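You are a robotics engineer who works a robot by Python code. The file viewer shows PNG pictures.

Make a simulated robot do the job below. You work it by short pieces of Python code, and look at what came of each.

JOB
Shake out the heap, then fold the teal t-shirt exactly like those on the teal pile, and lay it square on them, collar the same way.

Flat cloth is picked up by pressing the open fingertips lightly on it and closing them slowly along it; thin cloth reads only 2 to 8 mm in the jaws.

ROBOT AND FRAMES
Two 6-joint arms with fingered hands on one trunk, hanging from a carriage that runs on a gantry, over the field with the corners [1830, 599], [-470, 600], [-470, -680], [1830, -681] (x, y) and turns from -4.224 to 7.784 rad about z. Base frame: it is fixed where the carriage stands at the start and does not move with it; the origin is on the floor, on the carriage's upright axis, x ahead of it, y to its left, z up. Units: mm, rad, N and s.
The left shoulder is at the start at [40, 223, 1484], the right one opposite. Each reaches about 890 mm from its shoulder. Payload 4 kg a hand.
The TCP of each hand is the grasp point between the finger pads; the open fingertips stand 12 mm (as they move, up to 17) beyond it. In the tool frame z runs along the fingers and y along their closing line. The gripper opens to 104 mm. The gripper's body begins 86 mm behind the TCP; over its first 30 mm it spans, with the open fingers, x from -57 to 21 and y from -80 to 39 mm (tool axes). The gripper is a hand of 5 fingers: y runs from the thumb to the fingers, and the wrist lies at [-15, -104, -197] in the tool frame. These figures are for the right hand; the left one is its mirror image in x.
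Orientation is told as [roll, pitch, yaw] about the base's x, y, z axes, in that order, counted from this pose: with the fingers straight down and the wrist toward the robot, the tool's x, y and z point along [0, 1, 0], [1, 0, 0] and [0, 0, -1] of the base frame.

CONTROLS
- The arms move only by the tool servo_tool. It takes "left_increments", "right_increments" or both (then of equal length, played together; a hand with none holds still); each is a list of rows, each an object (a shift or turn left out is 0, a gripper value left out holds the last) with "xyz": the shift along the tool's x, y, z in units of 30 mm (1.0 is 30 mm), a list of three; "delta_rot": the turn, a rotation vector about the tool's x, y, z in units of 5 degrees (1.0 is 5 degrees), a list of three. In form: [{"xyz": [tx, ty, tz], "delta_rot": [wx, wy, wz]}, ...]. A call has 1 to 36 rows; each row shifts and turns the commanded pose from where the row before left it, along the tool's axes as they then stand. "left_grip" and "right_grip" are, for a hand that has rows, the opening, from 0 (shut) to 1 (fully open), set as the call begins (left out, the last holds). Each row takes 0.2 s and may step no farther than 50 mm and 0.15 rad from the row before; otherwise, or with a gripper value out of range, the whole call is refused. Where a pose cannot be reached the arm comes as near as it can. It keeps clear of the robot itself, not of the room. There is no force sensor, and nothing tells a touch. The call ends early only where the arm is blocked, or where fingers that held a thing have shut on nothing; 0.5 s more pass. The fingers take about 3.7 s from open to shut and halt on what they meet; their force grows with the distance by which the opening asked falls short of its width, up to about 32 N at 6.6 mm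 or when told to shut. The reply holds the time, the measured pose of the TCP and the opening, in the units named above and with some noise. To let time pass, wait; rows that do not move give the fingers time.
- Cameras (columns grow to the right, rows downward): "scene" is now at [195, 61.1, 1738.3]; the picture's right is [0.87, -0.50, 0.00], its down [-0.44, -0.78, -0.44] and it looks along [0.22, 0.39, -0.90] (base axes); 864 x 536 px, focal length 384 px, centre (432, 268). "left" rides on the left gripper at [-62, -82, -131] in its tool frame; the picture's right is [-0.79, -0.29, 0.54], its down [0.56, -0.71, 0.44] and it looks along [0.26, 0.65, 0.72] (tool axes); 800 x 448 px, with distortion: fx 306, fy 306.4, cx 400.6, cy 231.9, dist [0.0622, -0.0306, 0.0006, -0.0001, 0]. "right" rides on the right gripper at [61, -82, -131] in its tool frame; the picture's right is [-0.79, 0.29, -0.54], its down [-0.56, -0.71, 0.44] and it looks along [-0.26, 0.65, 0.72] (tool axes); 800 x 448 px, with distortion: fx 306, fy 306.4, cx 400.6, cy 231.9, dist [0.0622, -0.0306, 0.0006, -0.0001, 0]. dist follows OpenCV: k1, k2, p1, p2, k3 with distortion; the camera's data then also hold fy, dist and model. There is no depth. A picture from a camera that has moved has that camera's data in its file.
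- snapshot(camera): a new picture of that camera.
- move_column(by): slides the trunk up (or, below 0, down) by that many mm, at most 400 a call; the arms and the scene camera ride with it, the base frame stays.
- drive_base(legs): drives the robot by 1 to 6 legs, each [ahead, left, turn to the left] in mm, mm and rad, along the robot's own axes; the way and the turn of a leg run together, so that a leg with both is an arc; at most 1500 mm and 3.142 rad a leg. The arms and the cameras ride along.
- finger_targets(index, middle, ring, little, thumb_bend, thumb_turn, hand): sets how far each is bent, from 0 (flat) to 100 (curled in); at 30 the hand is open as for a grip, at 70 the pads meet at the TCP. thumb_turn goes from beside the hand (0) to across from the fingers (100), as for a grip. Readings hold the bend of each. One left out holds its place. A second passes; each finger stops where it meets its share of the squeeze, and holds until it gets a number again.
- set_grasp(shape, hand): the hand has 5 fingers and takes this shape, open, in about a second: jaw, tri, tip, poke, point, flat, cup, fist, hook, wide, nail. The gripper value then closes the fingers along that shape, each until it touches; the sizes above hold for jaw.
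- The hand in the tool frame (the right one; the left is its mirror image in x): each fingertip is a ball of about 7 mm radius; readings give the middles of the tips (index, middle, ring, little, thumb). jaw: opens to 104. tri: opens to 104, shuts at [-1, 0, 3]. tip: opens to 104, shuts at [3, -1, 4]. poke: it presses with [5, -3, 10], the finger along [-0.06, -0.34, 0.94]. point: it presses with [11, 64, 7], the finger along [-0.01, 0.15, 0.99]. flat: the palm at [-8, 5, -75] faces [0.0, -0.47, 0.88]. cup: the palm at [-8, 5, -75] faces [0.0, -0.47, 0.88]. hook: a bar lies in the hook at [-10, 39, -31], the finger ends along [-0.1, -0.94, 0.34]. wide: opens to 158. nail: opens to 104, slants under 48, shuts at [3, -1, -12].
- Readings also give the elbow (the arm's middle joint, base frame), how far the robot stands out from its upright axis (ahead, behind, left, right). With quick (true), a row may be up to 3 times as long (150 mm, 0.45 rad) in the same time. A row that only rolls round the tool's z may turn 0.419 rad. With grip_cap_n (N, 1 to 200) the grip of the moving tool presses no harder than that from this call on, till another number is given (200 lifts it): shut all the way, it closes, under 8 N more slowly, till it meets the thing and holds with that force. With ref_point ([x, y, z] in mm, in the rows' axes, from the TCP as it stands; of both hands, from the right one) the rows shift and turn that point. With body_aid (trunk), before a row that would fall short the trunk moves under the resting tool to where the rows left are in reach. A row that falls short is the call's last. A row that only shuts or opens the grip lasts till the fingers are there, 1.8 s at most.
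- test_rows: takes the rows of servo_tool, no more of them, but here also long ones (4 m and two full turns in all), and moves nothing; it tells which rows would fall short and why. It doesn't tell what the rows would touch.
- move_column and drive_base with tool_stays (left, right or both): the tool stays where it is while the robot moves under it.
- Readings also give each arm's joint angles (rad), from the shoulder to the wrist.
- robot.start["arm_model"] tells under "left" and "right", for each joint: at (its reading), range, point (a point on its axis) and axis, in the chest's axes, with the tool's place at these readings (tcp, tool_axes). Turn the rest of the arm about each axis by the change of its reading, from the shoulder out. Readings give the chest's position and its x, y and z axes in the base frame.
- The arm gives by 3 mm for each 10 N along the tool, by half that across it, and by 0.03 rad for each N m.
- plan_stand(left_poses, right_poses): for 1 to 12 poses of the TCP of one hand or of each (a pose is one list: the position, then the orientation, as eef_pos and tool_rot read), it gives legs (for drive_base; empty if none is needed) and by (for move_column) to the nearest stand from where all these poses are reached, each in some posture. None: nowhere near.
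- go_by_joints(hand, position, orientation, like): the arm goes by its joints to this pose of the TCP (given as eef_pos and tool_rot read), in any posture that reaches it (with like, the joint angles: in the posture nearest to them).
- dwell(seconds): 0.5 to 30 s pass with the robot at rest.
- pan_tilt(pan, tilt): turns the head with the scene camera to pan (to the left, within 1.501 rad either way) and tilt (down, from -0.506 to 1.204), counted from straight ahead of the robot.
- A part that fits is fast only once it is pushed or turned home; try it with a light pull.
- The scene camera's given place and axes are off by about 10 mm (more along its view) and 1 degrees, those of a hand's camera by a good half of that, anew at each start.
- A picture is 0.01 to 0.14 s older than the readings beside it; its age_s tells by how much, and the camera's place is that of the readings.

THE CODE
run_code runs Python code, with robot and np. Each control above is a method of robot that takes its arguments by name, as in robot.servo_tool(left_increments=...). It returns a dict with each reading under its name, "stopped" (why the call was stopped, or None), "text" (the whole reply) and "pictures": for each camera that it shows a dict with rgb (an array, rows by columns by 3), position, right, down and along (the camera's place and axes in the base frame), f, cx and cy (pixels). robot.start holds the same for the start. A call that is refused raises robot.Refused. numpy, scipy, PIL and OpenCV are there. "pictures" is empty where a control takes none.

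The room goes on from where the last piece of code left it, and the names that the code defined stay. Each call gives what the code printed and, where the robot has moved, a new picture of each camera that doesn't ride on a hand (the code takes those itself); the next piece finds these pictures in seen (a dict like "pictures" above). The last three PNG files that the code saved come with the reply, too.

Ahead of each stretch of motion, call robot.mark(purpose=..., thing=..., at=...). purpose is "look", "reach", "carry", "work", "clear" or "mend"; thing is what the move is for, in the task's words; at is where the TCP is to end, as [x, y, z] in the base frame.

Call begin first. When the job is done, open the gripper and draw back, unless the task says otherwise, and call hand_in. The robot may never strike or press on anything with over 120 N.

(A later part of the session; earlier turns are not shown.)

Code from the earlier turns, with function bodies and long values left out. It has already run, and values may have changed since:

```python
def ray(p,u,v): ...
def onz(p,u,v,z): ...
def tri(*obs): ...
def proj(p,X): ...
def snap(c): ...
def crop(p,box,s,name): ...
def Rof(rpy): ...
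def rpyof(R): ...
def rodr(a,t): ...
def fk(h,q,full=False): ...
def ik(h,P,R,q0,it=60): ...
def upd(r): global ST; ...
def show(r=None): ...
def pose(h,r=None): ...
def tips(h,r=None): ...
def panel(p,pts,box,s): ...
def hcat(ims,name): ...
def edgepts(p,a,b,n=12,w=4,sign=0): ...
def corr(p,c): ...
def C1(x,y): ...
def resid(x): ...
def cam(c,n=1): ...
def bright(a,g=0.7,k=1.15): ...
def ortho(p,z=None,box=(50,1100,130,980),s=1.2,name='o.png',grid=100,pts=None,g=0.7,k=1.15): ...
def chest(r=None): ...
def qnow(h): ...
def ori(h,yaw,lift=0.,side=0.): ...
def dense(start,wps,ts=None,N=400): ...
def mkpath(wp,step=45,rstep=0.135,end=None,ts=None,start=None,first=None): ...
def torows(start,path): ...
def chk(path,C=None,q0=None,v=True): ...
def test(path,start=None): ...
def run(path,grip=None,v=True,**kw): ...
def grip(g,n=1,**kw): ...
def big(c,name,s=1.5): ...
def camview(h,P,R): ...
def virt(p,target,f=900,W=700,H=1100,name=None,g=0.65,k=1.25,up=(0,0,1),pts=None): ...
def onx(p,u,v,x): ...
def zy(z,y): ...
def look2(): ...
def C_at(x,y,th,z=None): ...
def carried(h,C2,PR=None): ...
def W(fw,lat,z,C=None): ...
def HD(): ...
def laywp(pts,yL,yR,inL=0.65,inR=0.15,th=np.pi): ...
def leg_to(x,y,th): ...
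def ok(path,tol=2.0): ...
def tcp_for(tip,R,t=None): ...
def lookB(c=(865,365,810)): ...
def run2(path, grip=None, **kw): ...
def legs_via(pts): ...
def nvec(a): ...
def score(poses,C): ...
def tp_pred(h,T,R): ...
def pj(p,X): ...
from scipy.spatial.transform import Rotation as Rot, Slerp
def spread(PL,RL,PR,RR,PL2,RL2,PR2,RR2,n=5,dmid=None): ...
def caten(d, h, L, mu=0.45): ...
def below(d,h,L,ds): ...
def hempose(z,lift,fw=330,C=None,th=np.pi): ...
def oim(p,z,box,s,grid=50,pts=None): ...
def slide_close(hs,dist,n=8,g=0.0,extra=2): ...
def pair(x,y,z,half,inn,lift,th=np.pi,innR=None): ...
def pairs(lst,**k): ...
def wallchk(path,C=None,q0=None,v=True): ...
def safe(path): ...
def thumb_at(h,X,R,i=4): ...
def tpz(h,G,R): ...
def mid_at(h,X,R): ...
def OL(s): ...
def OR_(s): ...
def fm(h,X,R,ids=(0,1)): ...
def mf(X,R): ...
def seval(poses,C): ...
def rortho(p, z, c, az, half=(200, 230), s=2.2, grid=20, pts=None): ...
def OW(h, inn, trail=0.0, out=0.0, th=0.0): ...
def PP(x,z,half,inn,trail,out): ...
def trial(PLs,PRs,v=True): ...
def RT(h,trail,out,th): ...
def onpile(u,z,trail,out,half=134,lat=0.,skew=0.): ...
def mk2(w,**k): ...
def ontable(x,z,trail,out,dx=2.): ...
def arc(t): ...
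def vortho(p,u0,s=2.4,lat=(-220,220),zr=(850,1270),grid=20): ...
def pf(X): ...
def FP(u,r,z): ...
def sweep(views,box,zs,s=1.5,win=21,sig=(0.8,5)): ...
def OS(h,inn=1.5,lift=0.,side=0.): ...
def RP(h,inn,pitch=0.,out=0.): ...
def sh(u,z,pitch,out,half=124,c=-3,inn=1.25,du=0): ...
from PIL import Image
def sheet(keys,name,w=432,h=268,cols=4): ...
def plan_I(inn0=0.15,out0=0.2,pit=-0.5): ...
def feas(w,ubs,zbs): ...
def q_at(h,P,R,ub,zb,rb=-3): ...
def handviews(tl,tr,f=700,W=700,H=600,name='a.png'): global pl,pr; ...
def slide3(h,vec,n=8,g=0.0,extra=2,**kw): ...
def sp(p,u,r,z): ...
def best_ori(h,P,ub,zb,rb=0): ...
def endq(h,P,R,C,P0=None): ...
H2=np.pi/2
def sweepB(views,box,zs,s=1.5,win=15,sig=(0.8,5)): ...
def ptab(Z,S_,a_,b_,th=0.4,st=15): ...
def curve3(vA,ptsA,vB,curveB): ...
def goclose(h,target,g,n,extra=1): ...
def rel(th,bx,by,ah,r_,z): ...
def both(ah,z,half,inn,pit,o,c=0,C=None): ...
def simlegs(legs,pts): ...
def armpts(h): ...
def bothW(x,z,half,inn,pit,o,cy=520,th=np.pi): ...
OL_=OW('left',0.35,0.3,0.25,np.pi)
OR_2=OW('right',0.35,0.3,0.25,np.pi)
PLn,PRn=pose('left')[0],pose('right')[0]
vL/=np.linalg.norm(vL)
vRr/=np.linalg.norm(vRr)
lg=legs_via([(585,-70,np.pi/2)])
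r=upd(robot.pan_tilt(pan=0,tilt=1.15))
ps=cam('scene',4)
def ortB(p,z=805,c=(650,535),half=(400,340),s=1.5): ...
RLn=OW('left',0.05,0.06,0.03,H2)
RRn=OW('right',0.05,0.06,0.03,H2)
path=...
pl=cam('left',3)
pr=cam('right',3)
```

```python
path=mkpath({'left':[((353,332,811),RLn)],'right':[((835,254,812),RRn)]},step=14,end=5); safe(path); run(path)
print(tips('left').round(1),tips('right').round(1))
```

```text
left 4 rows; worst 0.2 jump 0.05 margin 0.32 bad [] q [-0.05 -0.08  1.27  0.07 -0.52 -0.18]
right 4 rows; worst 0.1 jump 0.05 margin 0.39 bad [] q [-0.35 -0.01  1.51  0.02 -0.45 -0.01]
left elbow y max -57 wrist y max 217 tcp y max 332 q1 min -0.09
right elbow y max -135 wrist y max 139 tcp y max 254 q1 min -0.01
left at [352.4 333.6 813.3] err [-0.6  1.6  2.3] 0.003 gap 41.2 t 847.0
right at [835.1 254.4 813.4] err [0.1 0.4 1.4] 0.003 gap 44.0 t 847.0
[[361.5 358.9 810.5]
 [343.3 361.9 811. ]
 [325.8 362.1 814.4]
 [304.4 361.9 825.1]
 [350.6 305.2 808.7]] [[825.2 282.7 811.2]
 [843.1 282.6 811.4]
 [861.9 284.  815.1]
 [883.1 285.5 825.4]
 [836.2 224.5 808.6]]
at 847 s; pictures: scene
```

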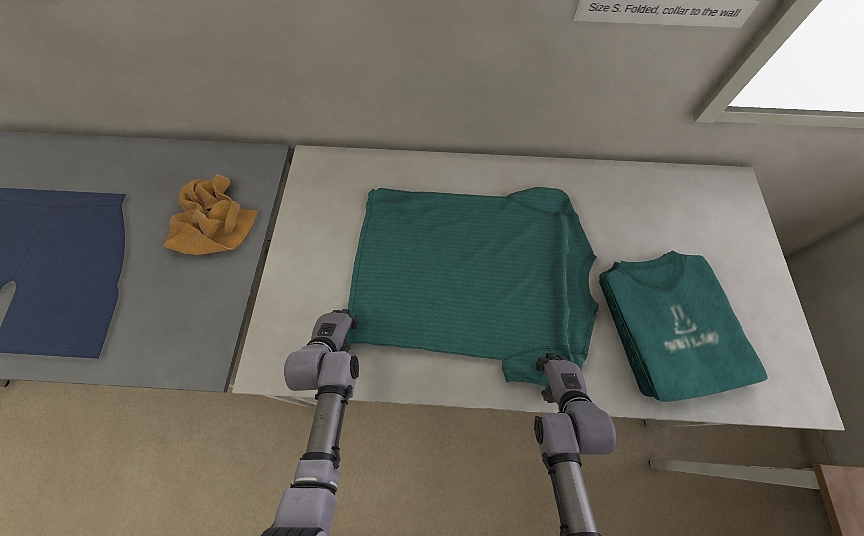

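```python
slide_close(['left','right'],{'left':17,'right':18},n=8)
pl=cam('left',3);pr=cam('right',3)
hcat([virt(pl,pose('left')[0],800,700,600)['im'],virt(pr,pose('right')[0],800,700,600)['im']],'a.png')
print(tips('left').round(1),tips('right').round(1))
```

```text
left gap 0.0 pos [353.3, 351.3, 814.0] bend [70.0, 71.0, 72.0, 72.0, 70.0, 100.0] t 849.5 None
right gap 0.0 pos [834.1, 273.6, 815.1] bend [70.0, 71.0, 72.0, 72.0, 70.0, 100.0] t 849.5 None
[[359.6 354.  810.7]
 [343.5 353.8 808.9]
 [326.4 352.8 813.8]
 [310.  354.  825.5]
 [351.7 340.3 808.7]] [[827.7 277.5 811.4]
 [844.5 278.8 810.8]
 [859.7 273.5 814.4]
 [877.1 276.2 826.4]
 [835.3 263.5 810.3]]
at 850 s; pictures: scene, a.png
```

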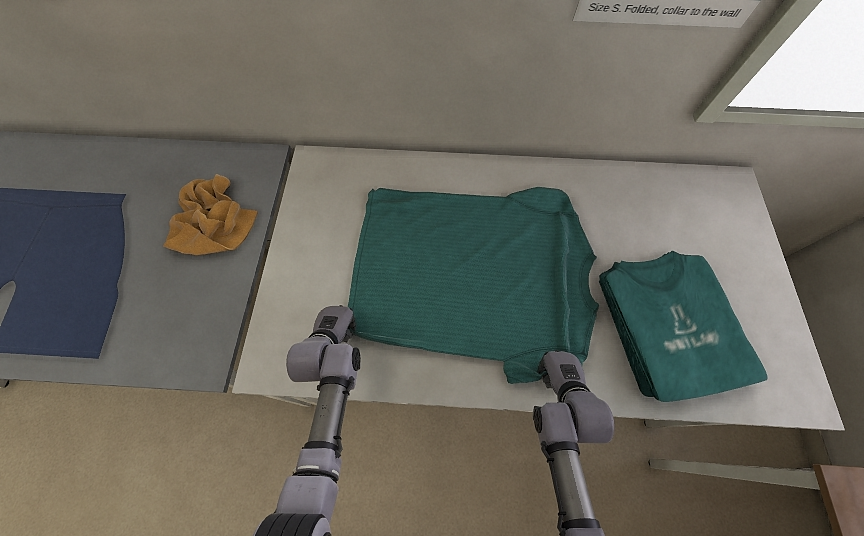

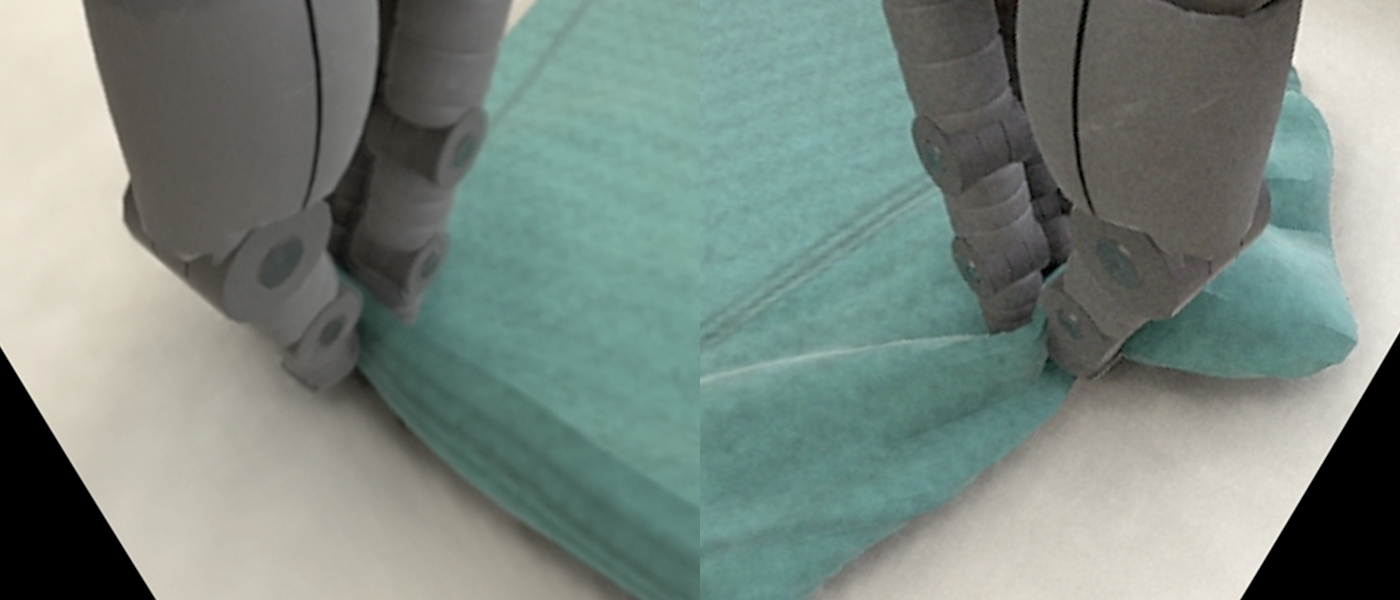

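```python
def arcpts(P0,P1,hgt,R0_,R1_,n=4):
    out=[]; sl=Slerp([0,1],Rot.from_matrix(np.array([R0_,R1_])))
    for k in range(1,n+1):
        t=k/n; s_=(1-np.cos(np.pi*t))/2; P=np.array(P0,float)*(1-s_)+np.array(P1,float)*s_; P[2]+=hgt*np.sin(np.pi*t); out.append((P,sl(s_).as_matrix()))
    return out
RLe=OW('left',0.05,-0.55,0.03,H2); RRe=OW('right',0.05,-0.55,0.03,H2)
path=mkpath({'left':arcpts(pose('left')[0],(357,478,838),55,RLn,RLe,6),'right':arcpts(pose('right')[0],(842,513,845),100,RRn,RRe,6)},step=28,first=10,end=10); safe(path)
robot.mark(purpose='work',thing='teal t-shirt, fold near side',at=[357.,478.,838.])
run(path); robot.dwell(seconds=0.5)
ps=cam('scene',4); ortB(ps,812).save('a.png')
pl=cam('left',3);pr=cam('right',3)
hcat([virt(pl,pose('left')[0],500,700,600)['im'],virt(pr,pose('right')[0],500,700,600)['im']],'b.png')
```

```text
left 15 rows; worst 45.9 jump 0.56 margin 0.0 bad [11, 12, 13, 14] q [ 0.9  -0.08  0.03 -0.01 -0.8  -0.  ]
right 15 rows; worst 48.0 jump 0.54 margin 0.3 bad [12, 13, 14] q [ 0.77  0.03  0.34  0.07 -0.97 -0.02]
left elbow y max 221 wrist y max 455 tcp y max 478 q1 min -0.1
right elbow y max 228 wrist y max 497 tcp y max 513 q1 min -0.01
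left hand would fall short: row 12, 13, 14, 15 (row 12: the arm is stretched; short by 8.0 mm and 0.035 rad; the last pose is in reach with the trunk moved by -200.0 mm; with body_aid the robot looks for a place from which the rows are in reach)
right hand would fall short: row 13, 14, 15 (row 13: the arm is stretched; short by 26.0 mm and 0.035 rad; the last pose is in reach with the trunk moved by -200.0 mm; with body_aid the robot looks for a place from which the rows are in reach)
left finge
Traceback (most recent call last):
  File "code323", line 7, in <module>
    path=mkpath({'left':arcpts(pose('left')[0],(357,478,838),55,RLn,RLe,6),'right':arcpts(pose('right')[0],(842,513,845),100,RRn,RRe,6)},step=28,first=10,end=10); safe(path)
                                                                                                                                                                   ~~~~^^^^^^
  File "code141", line 10, in safe
    chk(path); w,o=wallchk(path); ok(path)
                                  ~~^^^^^^
  File "code70", line 5, in ok
    if 'every row is in reach' not in r['text']: print(r['text'][:500]);raise RuntimeError('not in reach')
                                                                        ^^^^^^^^^^^^^^^^^^^^^^^^^^^^^^^^^^
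RuntimeError: not in reach
at 850 s; pictures: scene
```

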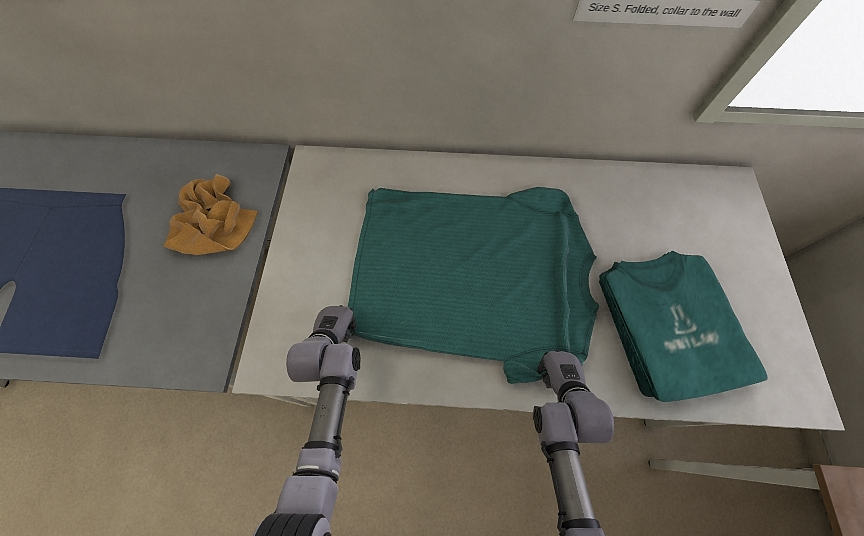

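```python
Cn=C_at(592,55,H2)
print(seval({'left':[pose('left'),((357,478,830),RLe)],'right':[pose('right'),((842,513,835),RRe)]},Cn))
lg=legs_via([(592,60,H2)]); print(lg); assert abs(lg[0][2])<0.1
r=upd(robot.drive_base(legs=lg,tool_stays='both')); print(r.get('stopped'),chest()[0],HD(),pose('left')[0],pose('right')[0])
path=mkpath({'left':arcpts(pose('left')[0],(357,478,838),55,RLn,RLe,6),'right':arcpts(pose('right')[0],(842,513,845),100,RRn,RRe,6)},step=28,first=10,end=10); safe(path)
robot.mark(purpose='work',thing='teal t-shirt, fold near side',at=[357.,478.,838.])
run(path); robot.dwell(seconds=0.5)
ps=cam('scene',4); ortB(ps,812).save('a.png')
pl=cam('left',3);pr=cam('right',3)
hcat([virt(pl,pose('left')[0],500,700,600)['im'],virt(pr,pose('right')[0],500,700,600)['im']],'b.png')
```

```text
(0.06549090665304587, 238.2580616591205, 526.3408512445753, {'left': [[-0.46, -0.05, 1.6, 0.08, -0.43, -0.15], [0.22, -0.05, 1.1, 0.01, -1.23, -0.02]], 'right': [[-0.65, -0.05, 1.69, 0.13, -0.34, -0.19], [0.34, -0.02, 0.95, 0.04, -1.19, -0.03]]})
[[157.29752958347746, -3.245835439107434, -0.060335414700735335]]
None [ 592.    59.4 1488.6] 1.57159632662423 [353.4 351.1 813.9] [834.5 273.8 815.2]
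left 15 rows; worst 0.2 jump 0.13 margin 0.33 bad [] q [ 0.2  -0.05  1.16  0.   -1.26 -0.02]
right 15 rows; worst 0.0 jump 0.18 margin 0.34 bad [] q [ 0.31 -0.02  1.03  0.04 -1.24 -0.03]
left elbow y max 196 wrist y max 492 tcp y max 478 q1 min -0.07
right elbow y max 234 wrist y max 527 tcp y max 513 q1 min -0.06
left at [356.7 477.4 838.2] err [-0.3 -0.6  0.2] 0.002 gap 0.0 t 857.1
right at [842.3 512.7 845.1] err [ 0.3 -0.3  0.1] 0.004 gap 0.0 t 857.1
at 860 s; pictures: scene, a.png, b.png
```

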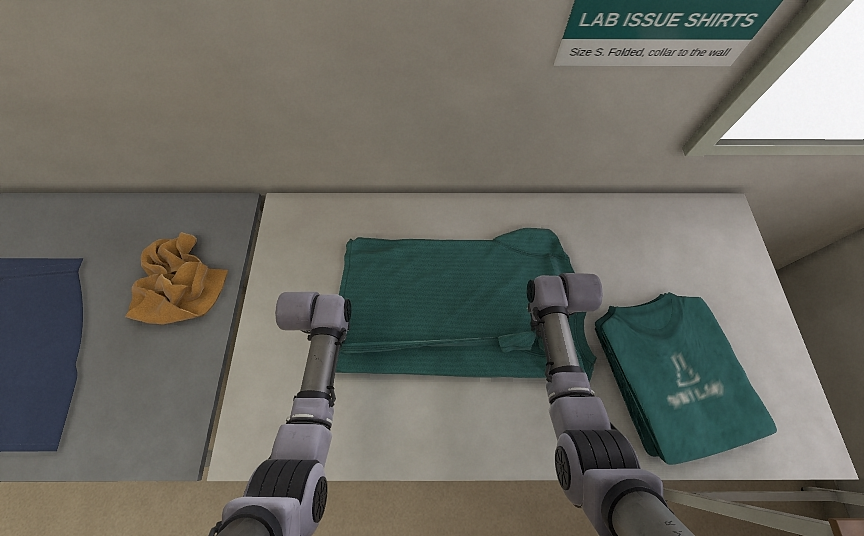

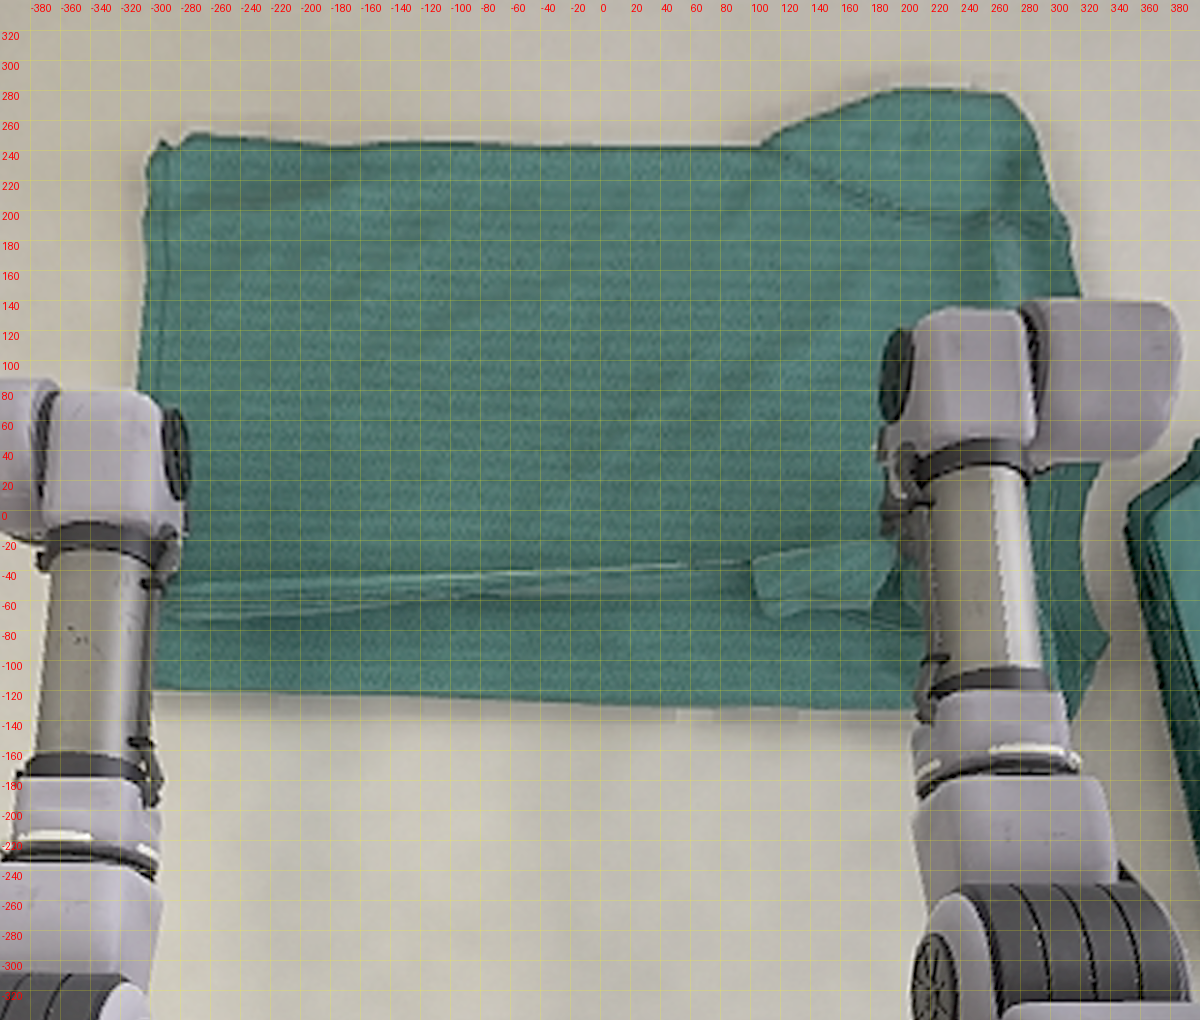

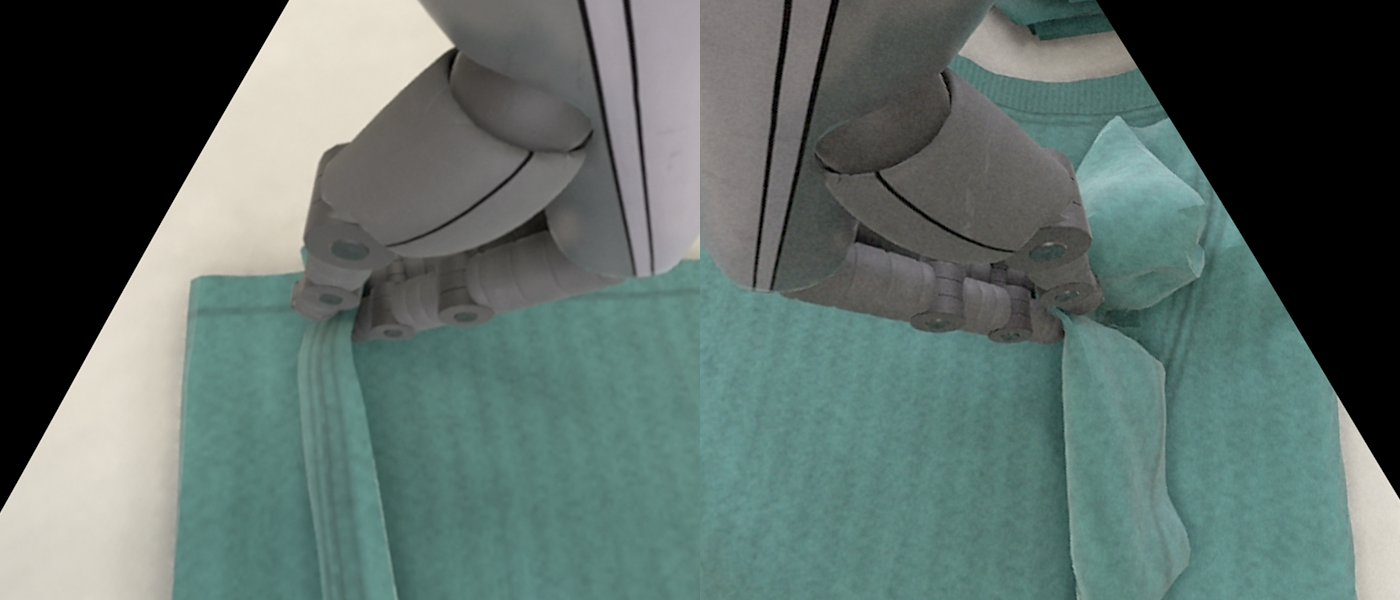

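```python
def OH(h,inn,pit,o): return OW(h,inn,pit,o,H2)
path=mkpath({'left':[((357,479,827),OH('left',0.05,-0.3,0.03))],'right':[((842,511,832),OH('right',0.05,-0.3,0.03))]},step=8); safe(path); run(path)
path=mkpath({'left':[((357,484,825),OH('left',0.05,-0.05,0.03)),((358,505,824),OH('left',0.05,0.1,0.03)),((359,535,826),OH('left',0.05,0.15,0.03)),((360,570,900),OH('left',0.05,0.1,0.03))],
             'right':[((842,516,830),OH('right',0.05,-0.05,0.03)),((843,550,828),OH('right',0.05,0.1,0.03)),((843,595,829),OH('right',0.05,0.15,0.03)),((843,620,900),OH('right',0.05,0.1,0.03))]},step=16,first=5); safe(path)
run2(path,grip={'left':0.16,'right':0.2})
robot.dwell(seconds=0.5)
ps=cam('scene',4); ortB(ps,812).save('a.png')
pl=cam('left',3);pr=cam('right',3)
hcat([Image.fromarray(bright(pl['rgb'],0.7,1.15)),Image.fromarray(bright(pr['rgb'],0.7,1.15))],'b.png')
```

```text
left 2 rows; worst 0.0 jump 0.14 margin 0.35 bad [] q [ 0.04 -0.05  1.31  0.   -1.   -0.04]
right 2 rows; worst 0.0 jump 0.13 margin 0.38 bad [] q [ 0.14 -0.02  1.21  0.04 -1.   -0.05]
left elbow y max 168 wrist y max 465 tcp y max 479 q1 min -0.05
right elbow y max 203 wrist y max 498 tcp y max 512 q1 min -0.02
left at [356.4 478.5 827.2] err [-0.6 -0.5  0.2] 0.007 gap 0.0 t 860.6
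right at [841.5 510.9 831.5] err [-0.5 -0.1 -0.5] 0.004 gap 0.0 t 860.6
left 13 rows; worst 0.0 jump 0.16 margin 0.33 bad [] q [ 0.04 -0.07  1.45  0.   -0.74 -0.07]
right 13 rows; worst 0.0 jump 0.16 margin 0.38 bad [] q [ 0.19 -0.02  1.26  0.06 -0.71 -0.08]
left elbow y max 144 wrist y max 447 tcp y max 570 q1 min -0.07
right elbow y max 200 wrist y max 497 tcp y max 620 q1 min -0.02
left at [361.1 569.8 900.5] err [ 1.1 -0.2  0.5] 0.007 gap 16.4 t 863.7
right at [843.5 620.3 899.9] err [ 0.5  0.3 -0.1] 0.007 gap 22.6 t 863.7
at 864 s; pictures: scene, a.png, b.png
```

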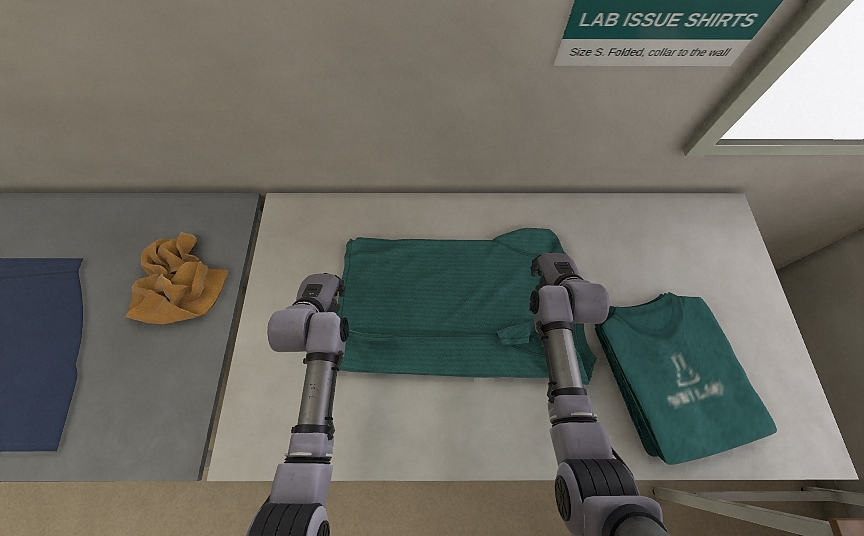

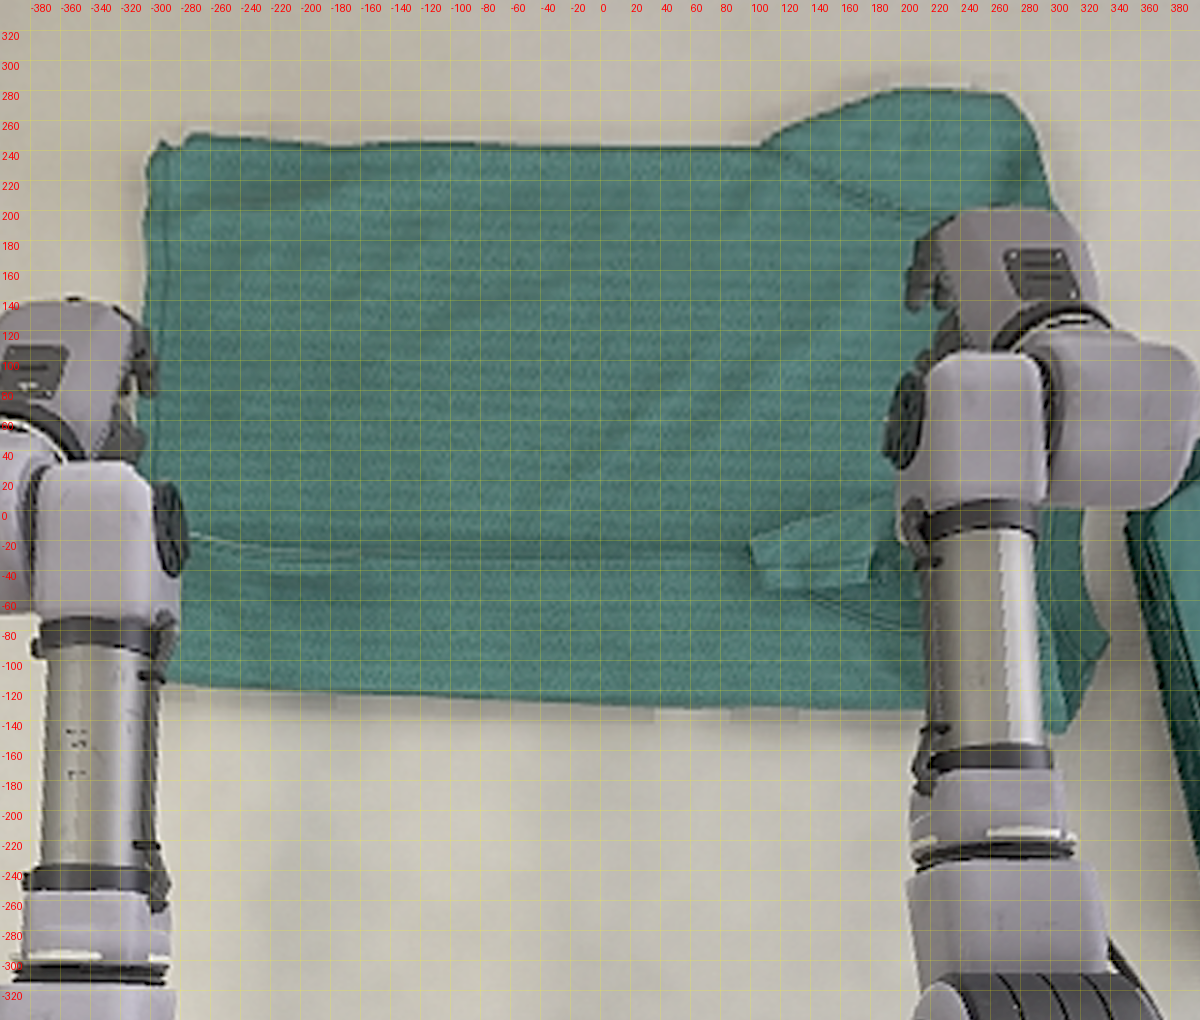

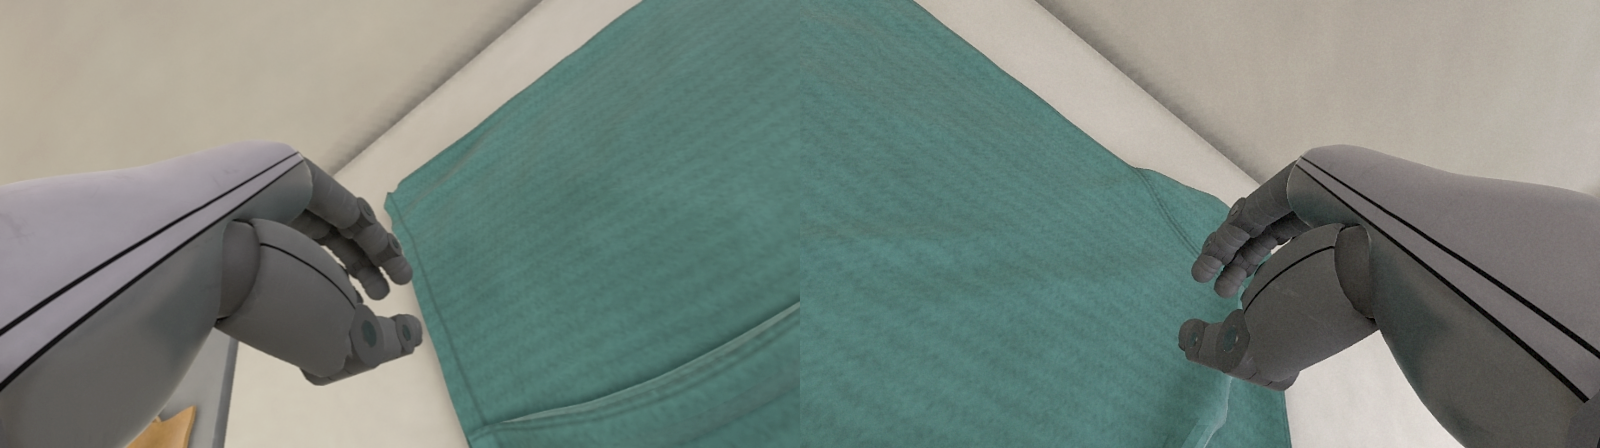

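```python
lg=legs_via([(600,235,H2)]); print(lg); assert abs(lg[0][2])<0.05
robot.mark(purpose='reach',thing='teal t-shirt, far side',at=[368.,745.,900.])
r=upd(robot.drive_base(legs=lg)); print(r.get('stopped'),chest()[0],HD(),pose('left')[0],pose('right')[0])
ps=cam('scene',4); ortB(ps,810).save('a.png')
pl=cam('left',3);pr=cam('right',3)
hcat([virt(pl,(365,770,810),800,700,600)['im'],virt(pr,(840,800,815),600,700,600)['im']],'b.png')
hcat([rortho(pl,808,np.array([380,760]),np.pi/2,half=(80,80),s=4.5),rortho(pr,815,np.array([825,790]),np.pi/2,half=(80,80),s=4.5)],'c.png')
```

```text
[[175.89633719124208, -8.179154155832164, -0.0008999997570002805]]
None [ 600.9  227.7 1488.6] 1.5675963377174962 [372.1 739.3 900. ] [854.9 787.6 900.1]
at 866 s; pictures: scene, a.png, b.png, c.png
```

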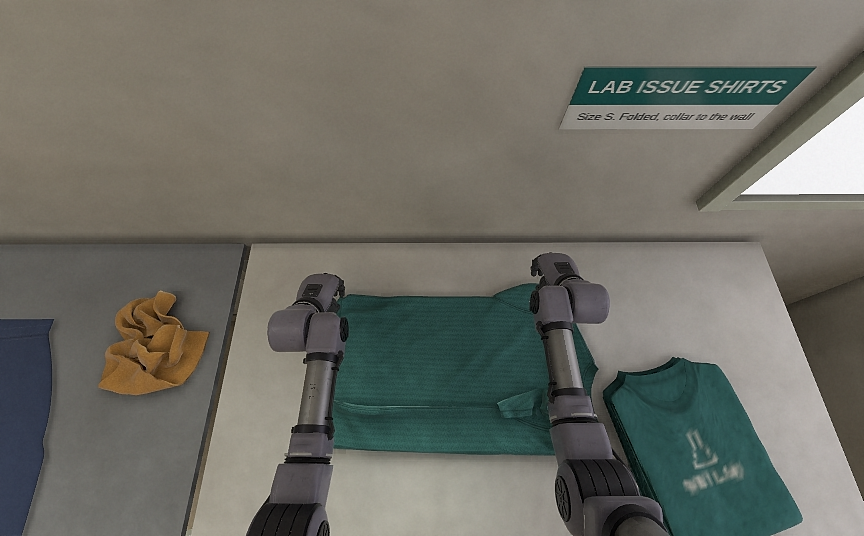

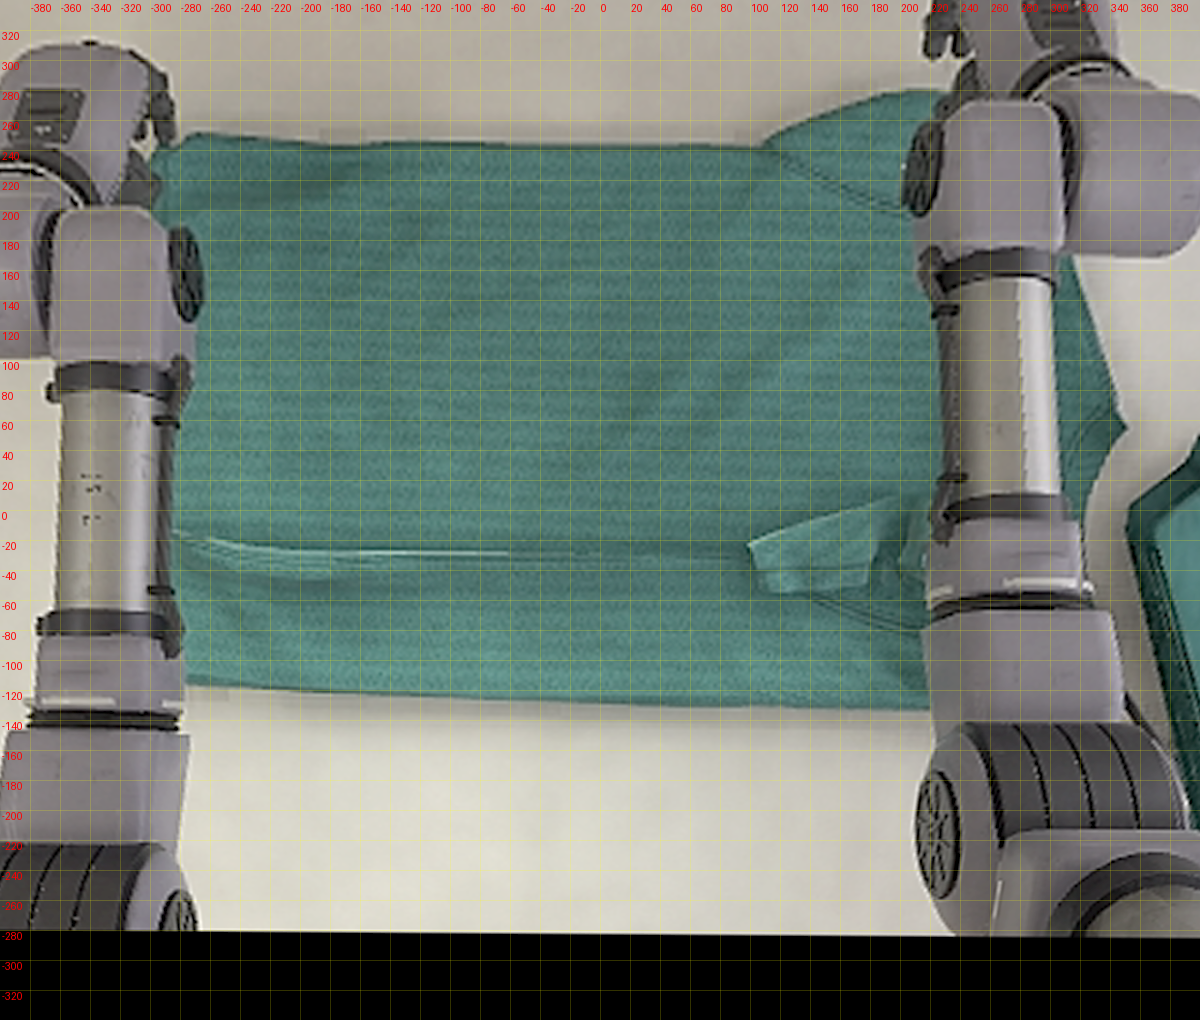

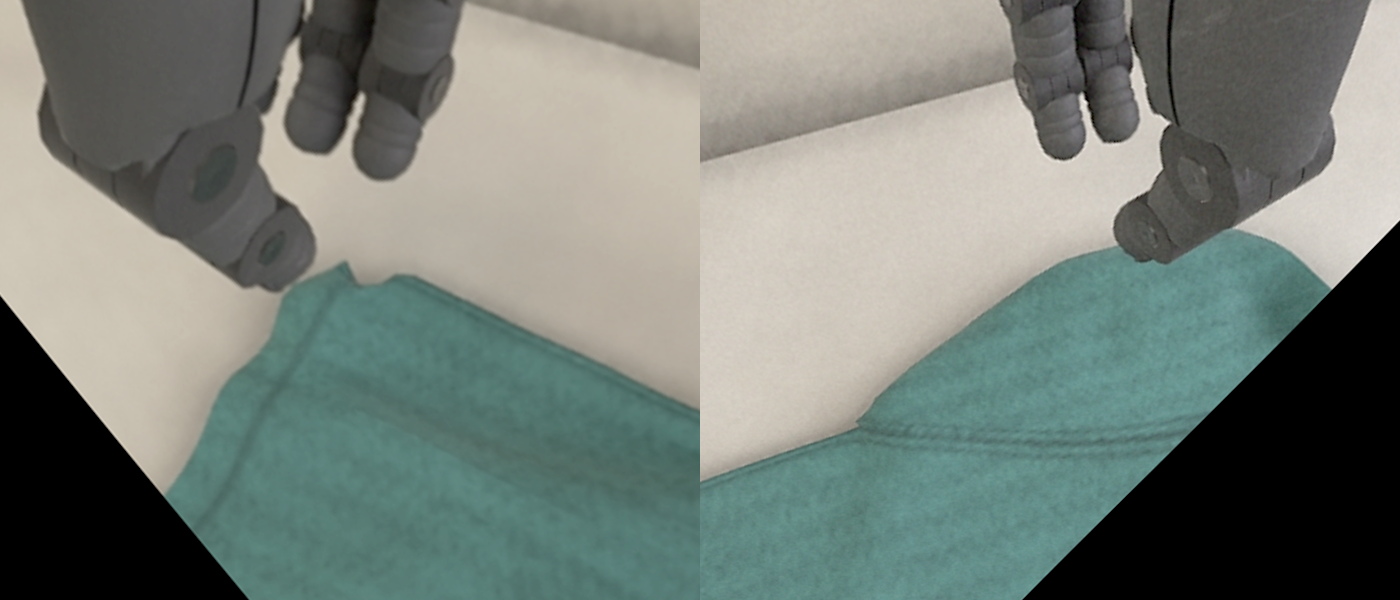

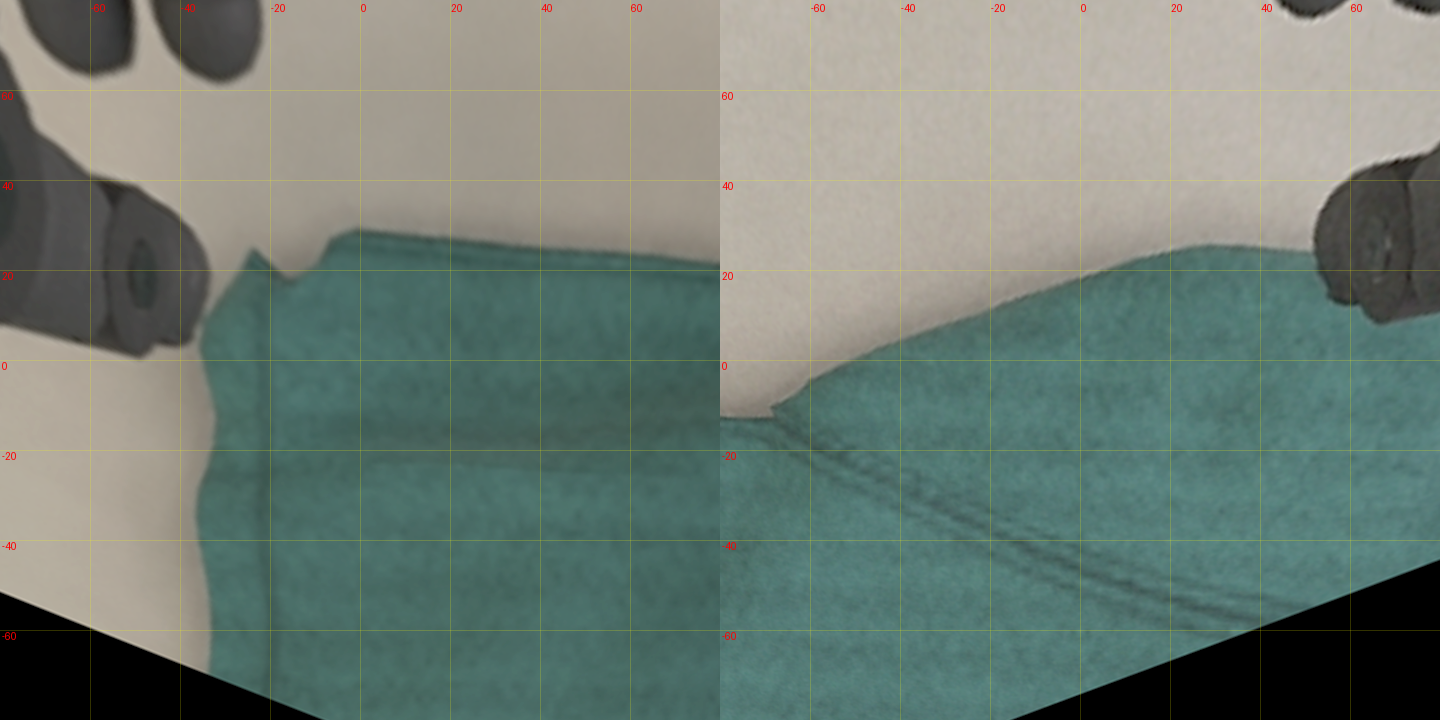

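```python
RLf=OH('left',0.0,-0.03,0.0); RRf=OH('right',0.05,-0.04,0.03)
path=mkpath({'left':[((378,772,850),RLf),((378,774,811.5),RLf)],'right':[((848,801,855),RRf),((848,803,812),RRf)]},step=22,end=5); safe(path)
run(path,grip={'left':0.38,'right':0.40})
print(tips('left').round(1),tips('right').round(1))
pl=cam('left',2);pr=cam('right',2); a1=[virt(pl,pose('left')[0],800,700,500)['im'],virt(pr,pose('right')[0],800,700,500)['im']]
hcat(a1,'a.png')
slide_close(['left','right'],{'left':-17,'right':-18},n=8)
pl=cam('left',2);pr=cam('right',2)
hcat([virt(pl,pose('left')[0],800,700,500)['im'],virt(pr,pose('right')[0],800,700,500)['im']],'b.png')
print(tips('left').round(1),tips('right').round(1))
```

```text
left 7 rows; worst 0.0 jump 0.14 margin 0.31 bad [] q [ 0.33 -0.08  0.77 -0.16 -0.49  0.13]
right 7 rows; worst 0.0 jump 0.14 margin 0.38 bad [] q [ 0.5  -0.02  0.53  0.08 -0.43 -0.1 ]
left elbow y max 408 wrist y max 676 tcp y max 774 q1 min -0.09
right elbow y max 459 wrist y max 707 tcp y max 803 q1 min -0.03
left at [378.2 775.2 812.4] err [0.2 1.2 0.9] 0.006 gap 38.4 t 867.8
right at [847.5 803.9 813.3] err [-0.5  0.9  1.3] 0.005 gap 41.5 t 867.8
[[385.9 801.2 807.4]
 [368.7 802.7 807.7]
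 [350.8 801.6 810.3]
 [329.7 804.1 823. ]
 [378.2 746.9 810.1]] [[837.9 830.8 809. ]
 [855.7 831.2 807.7]
 [873.9 833.5 811.3]
 [895.3 835.3 822.6]
 [848.8 774.8 810.9]]
left gap 0.0 pos [378.6, 759.3, 813.4] bend [69.0, 70.0, 72.0, 72.0, 70.0, 100.0] t 870.3 None
right gap 0.0 pos [848.1, 789.1, 814.9] bend [68.0, 71.0, 72.0, 72.0, 70.0, 100.0] t 870.3 None
[[384.8 763.2 808.5]
 [368.8 764.6 808.2]
 [352.7 758.7 813.2]
 [336.2 760.4 825.9]
 [378.1 751.2 810. ]] [[841.9 792.7 811.3]
 [857.7 793.3 809.8]
 [873.8 790.5 812.5]
 [891.  792.9 824.9]
 [849.4 779.6 810.9]]
at 870 s; pictures: scene, a.png, b.png
```

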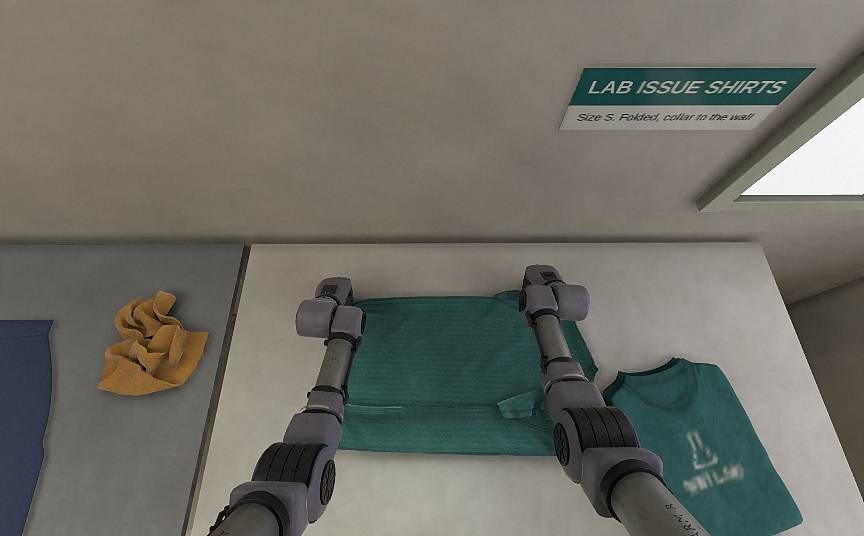

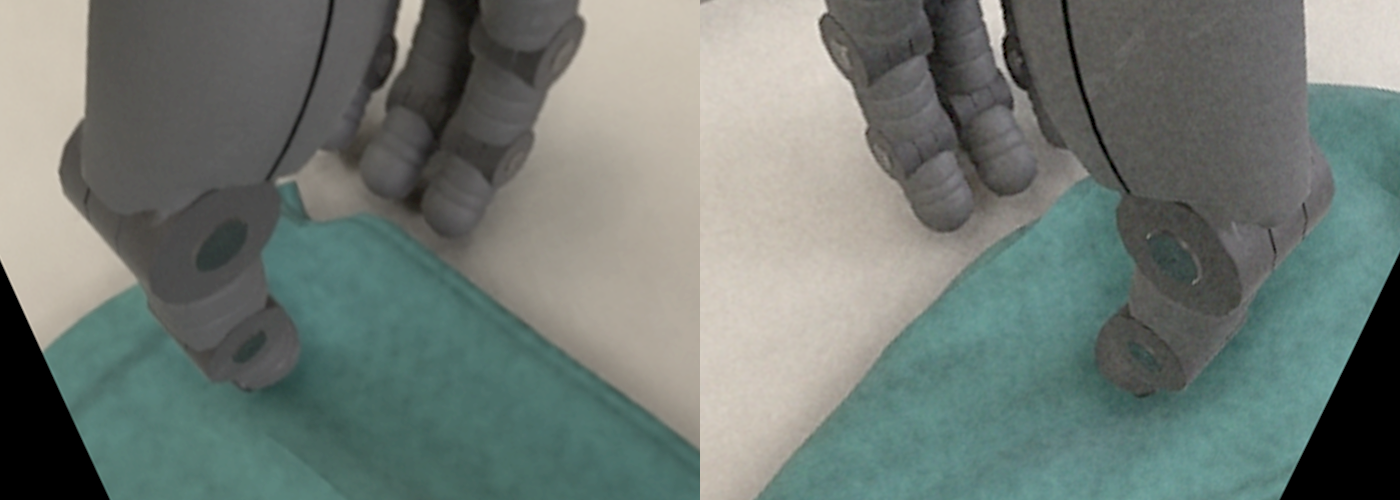

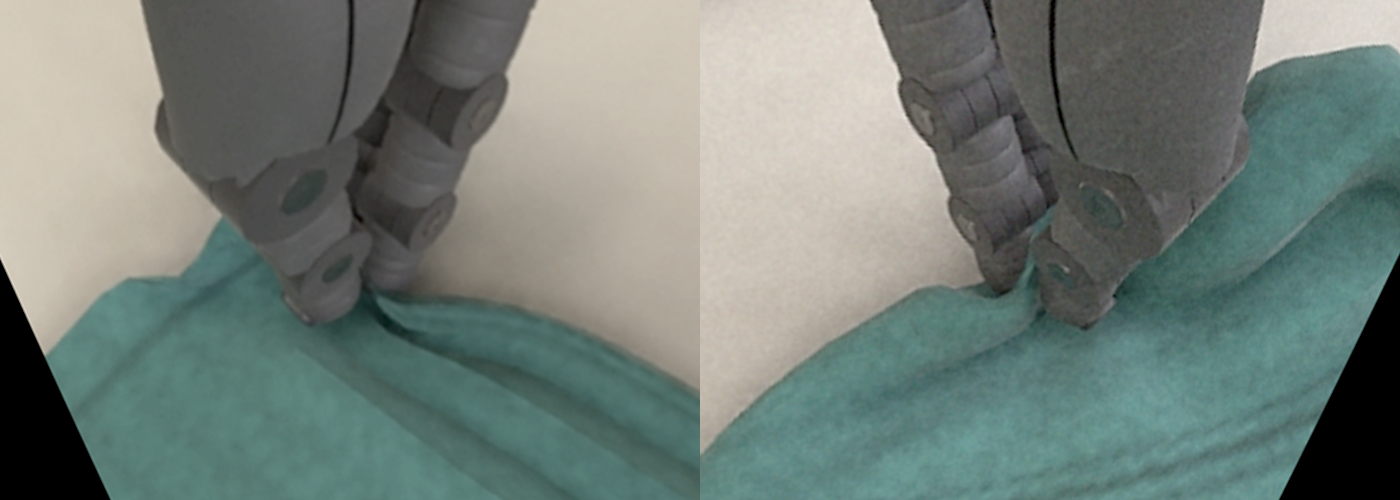

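```python
RLe=OH('left',0.0,0.15,0.0); RRe=OH('right',0.05,0.15,0.03)
path=mkpath({'left':arcpts(pose('left')[0],(373,629,838),52,RLf,RLe,6),'right':arcpts(pose('right')[0],(838,577,845),95,RRf,RRe,6)},step=28,first=10,end=10); safe(path)
robot.mark(purpose='work',thing='teal t-shirt, fold far side',at=[373.,629.,838.])
run(path); robot.dwell(seconds=0.5)
ps=cam('scene',4); ortB(ps,812).save('a.png')
pl=cam('left',3);pr=cam('right',3)
hcat([Image.fromarray(bright(pl['rgb'],0.7,1.15)),Image.fromarray(bright(pr['rgb'],0.7,1.15))],'b.png')
```

```text
left 13 rows; worst 0.2 jump 0.11 margin 0.29 bad [] q [-0.25 -0.1   1.47 -0.13 -0.43  0.03]
right 13 rows; worst 0.0 jump 0.19 margin 0.33 bad [] q [-0.39 -0.06  1.63  0.07 -0.45 -0.15]
left elbow y max 380 wrist y max 659 tcp y max 758 q1 min -0.12
right elbow y max 417 wrist y max 691 tcp y max 787 q1 min -0.07
left at [373.1 627.  836.4] err [ 0.1 -2.  -1.6] 0.006 gap 0.0 t 873.6
right at [838.9 573.4 842.7] err [ 0.9 -3.6 -2.3] 0.01 gap 0.0 t 873.6
at 874 s; pictures: scene, a.png, b.png
```

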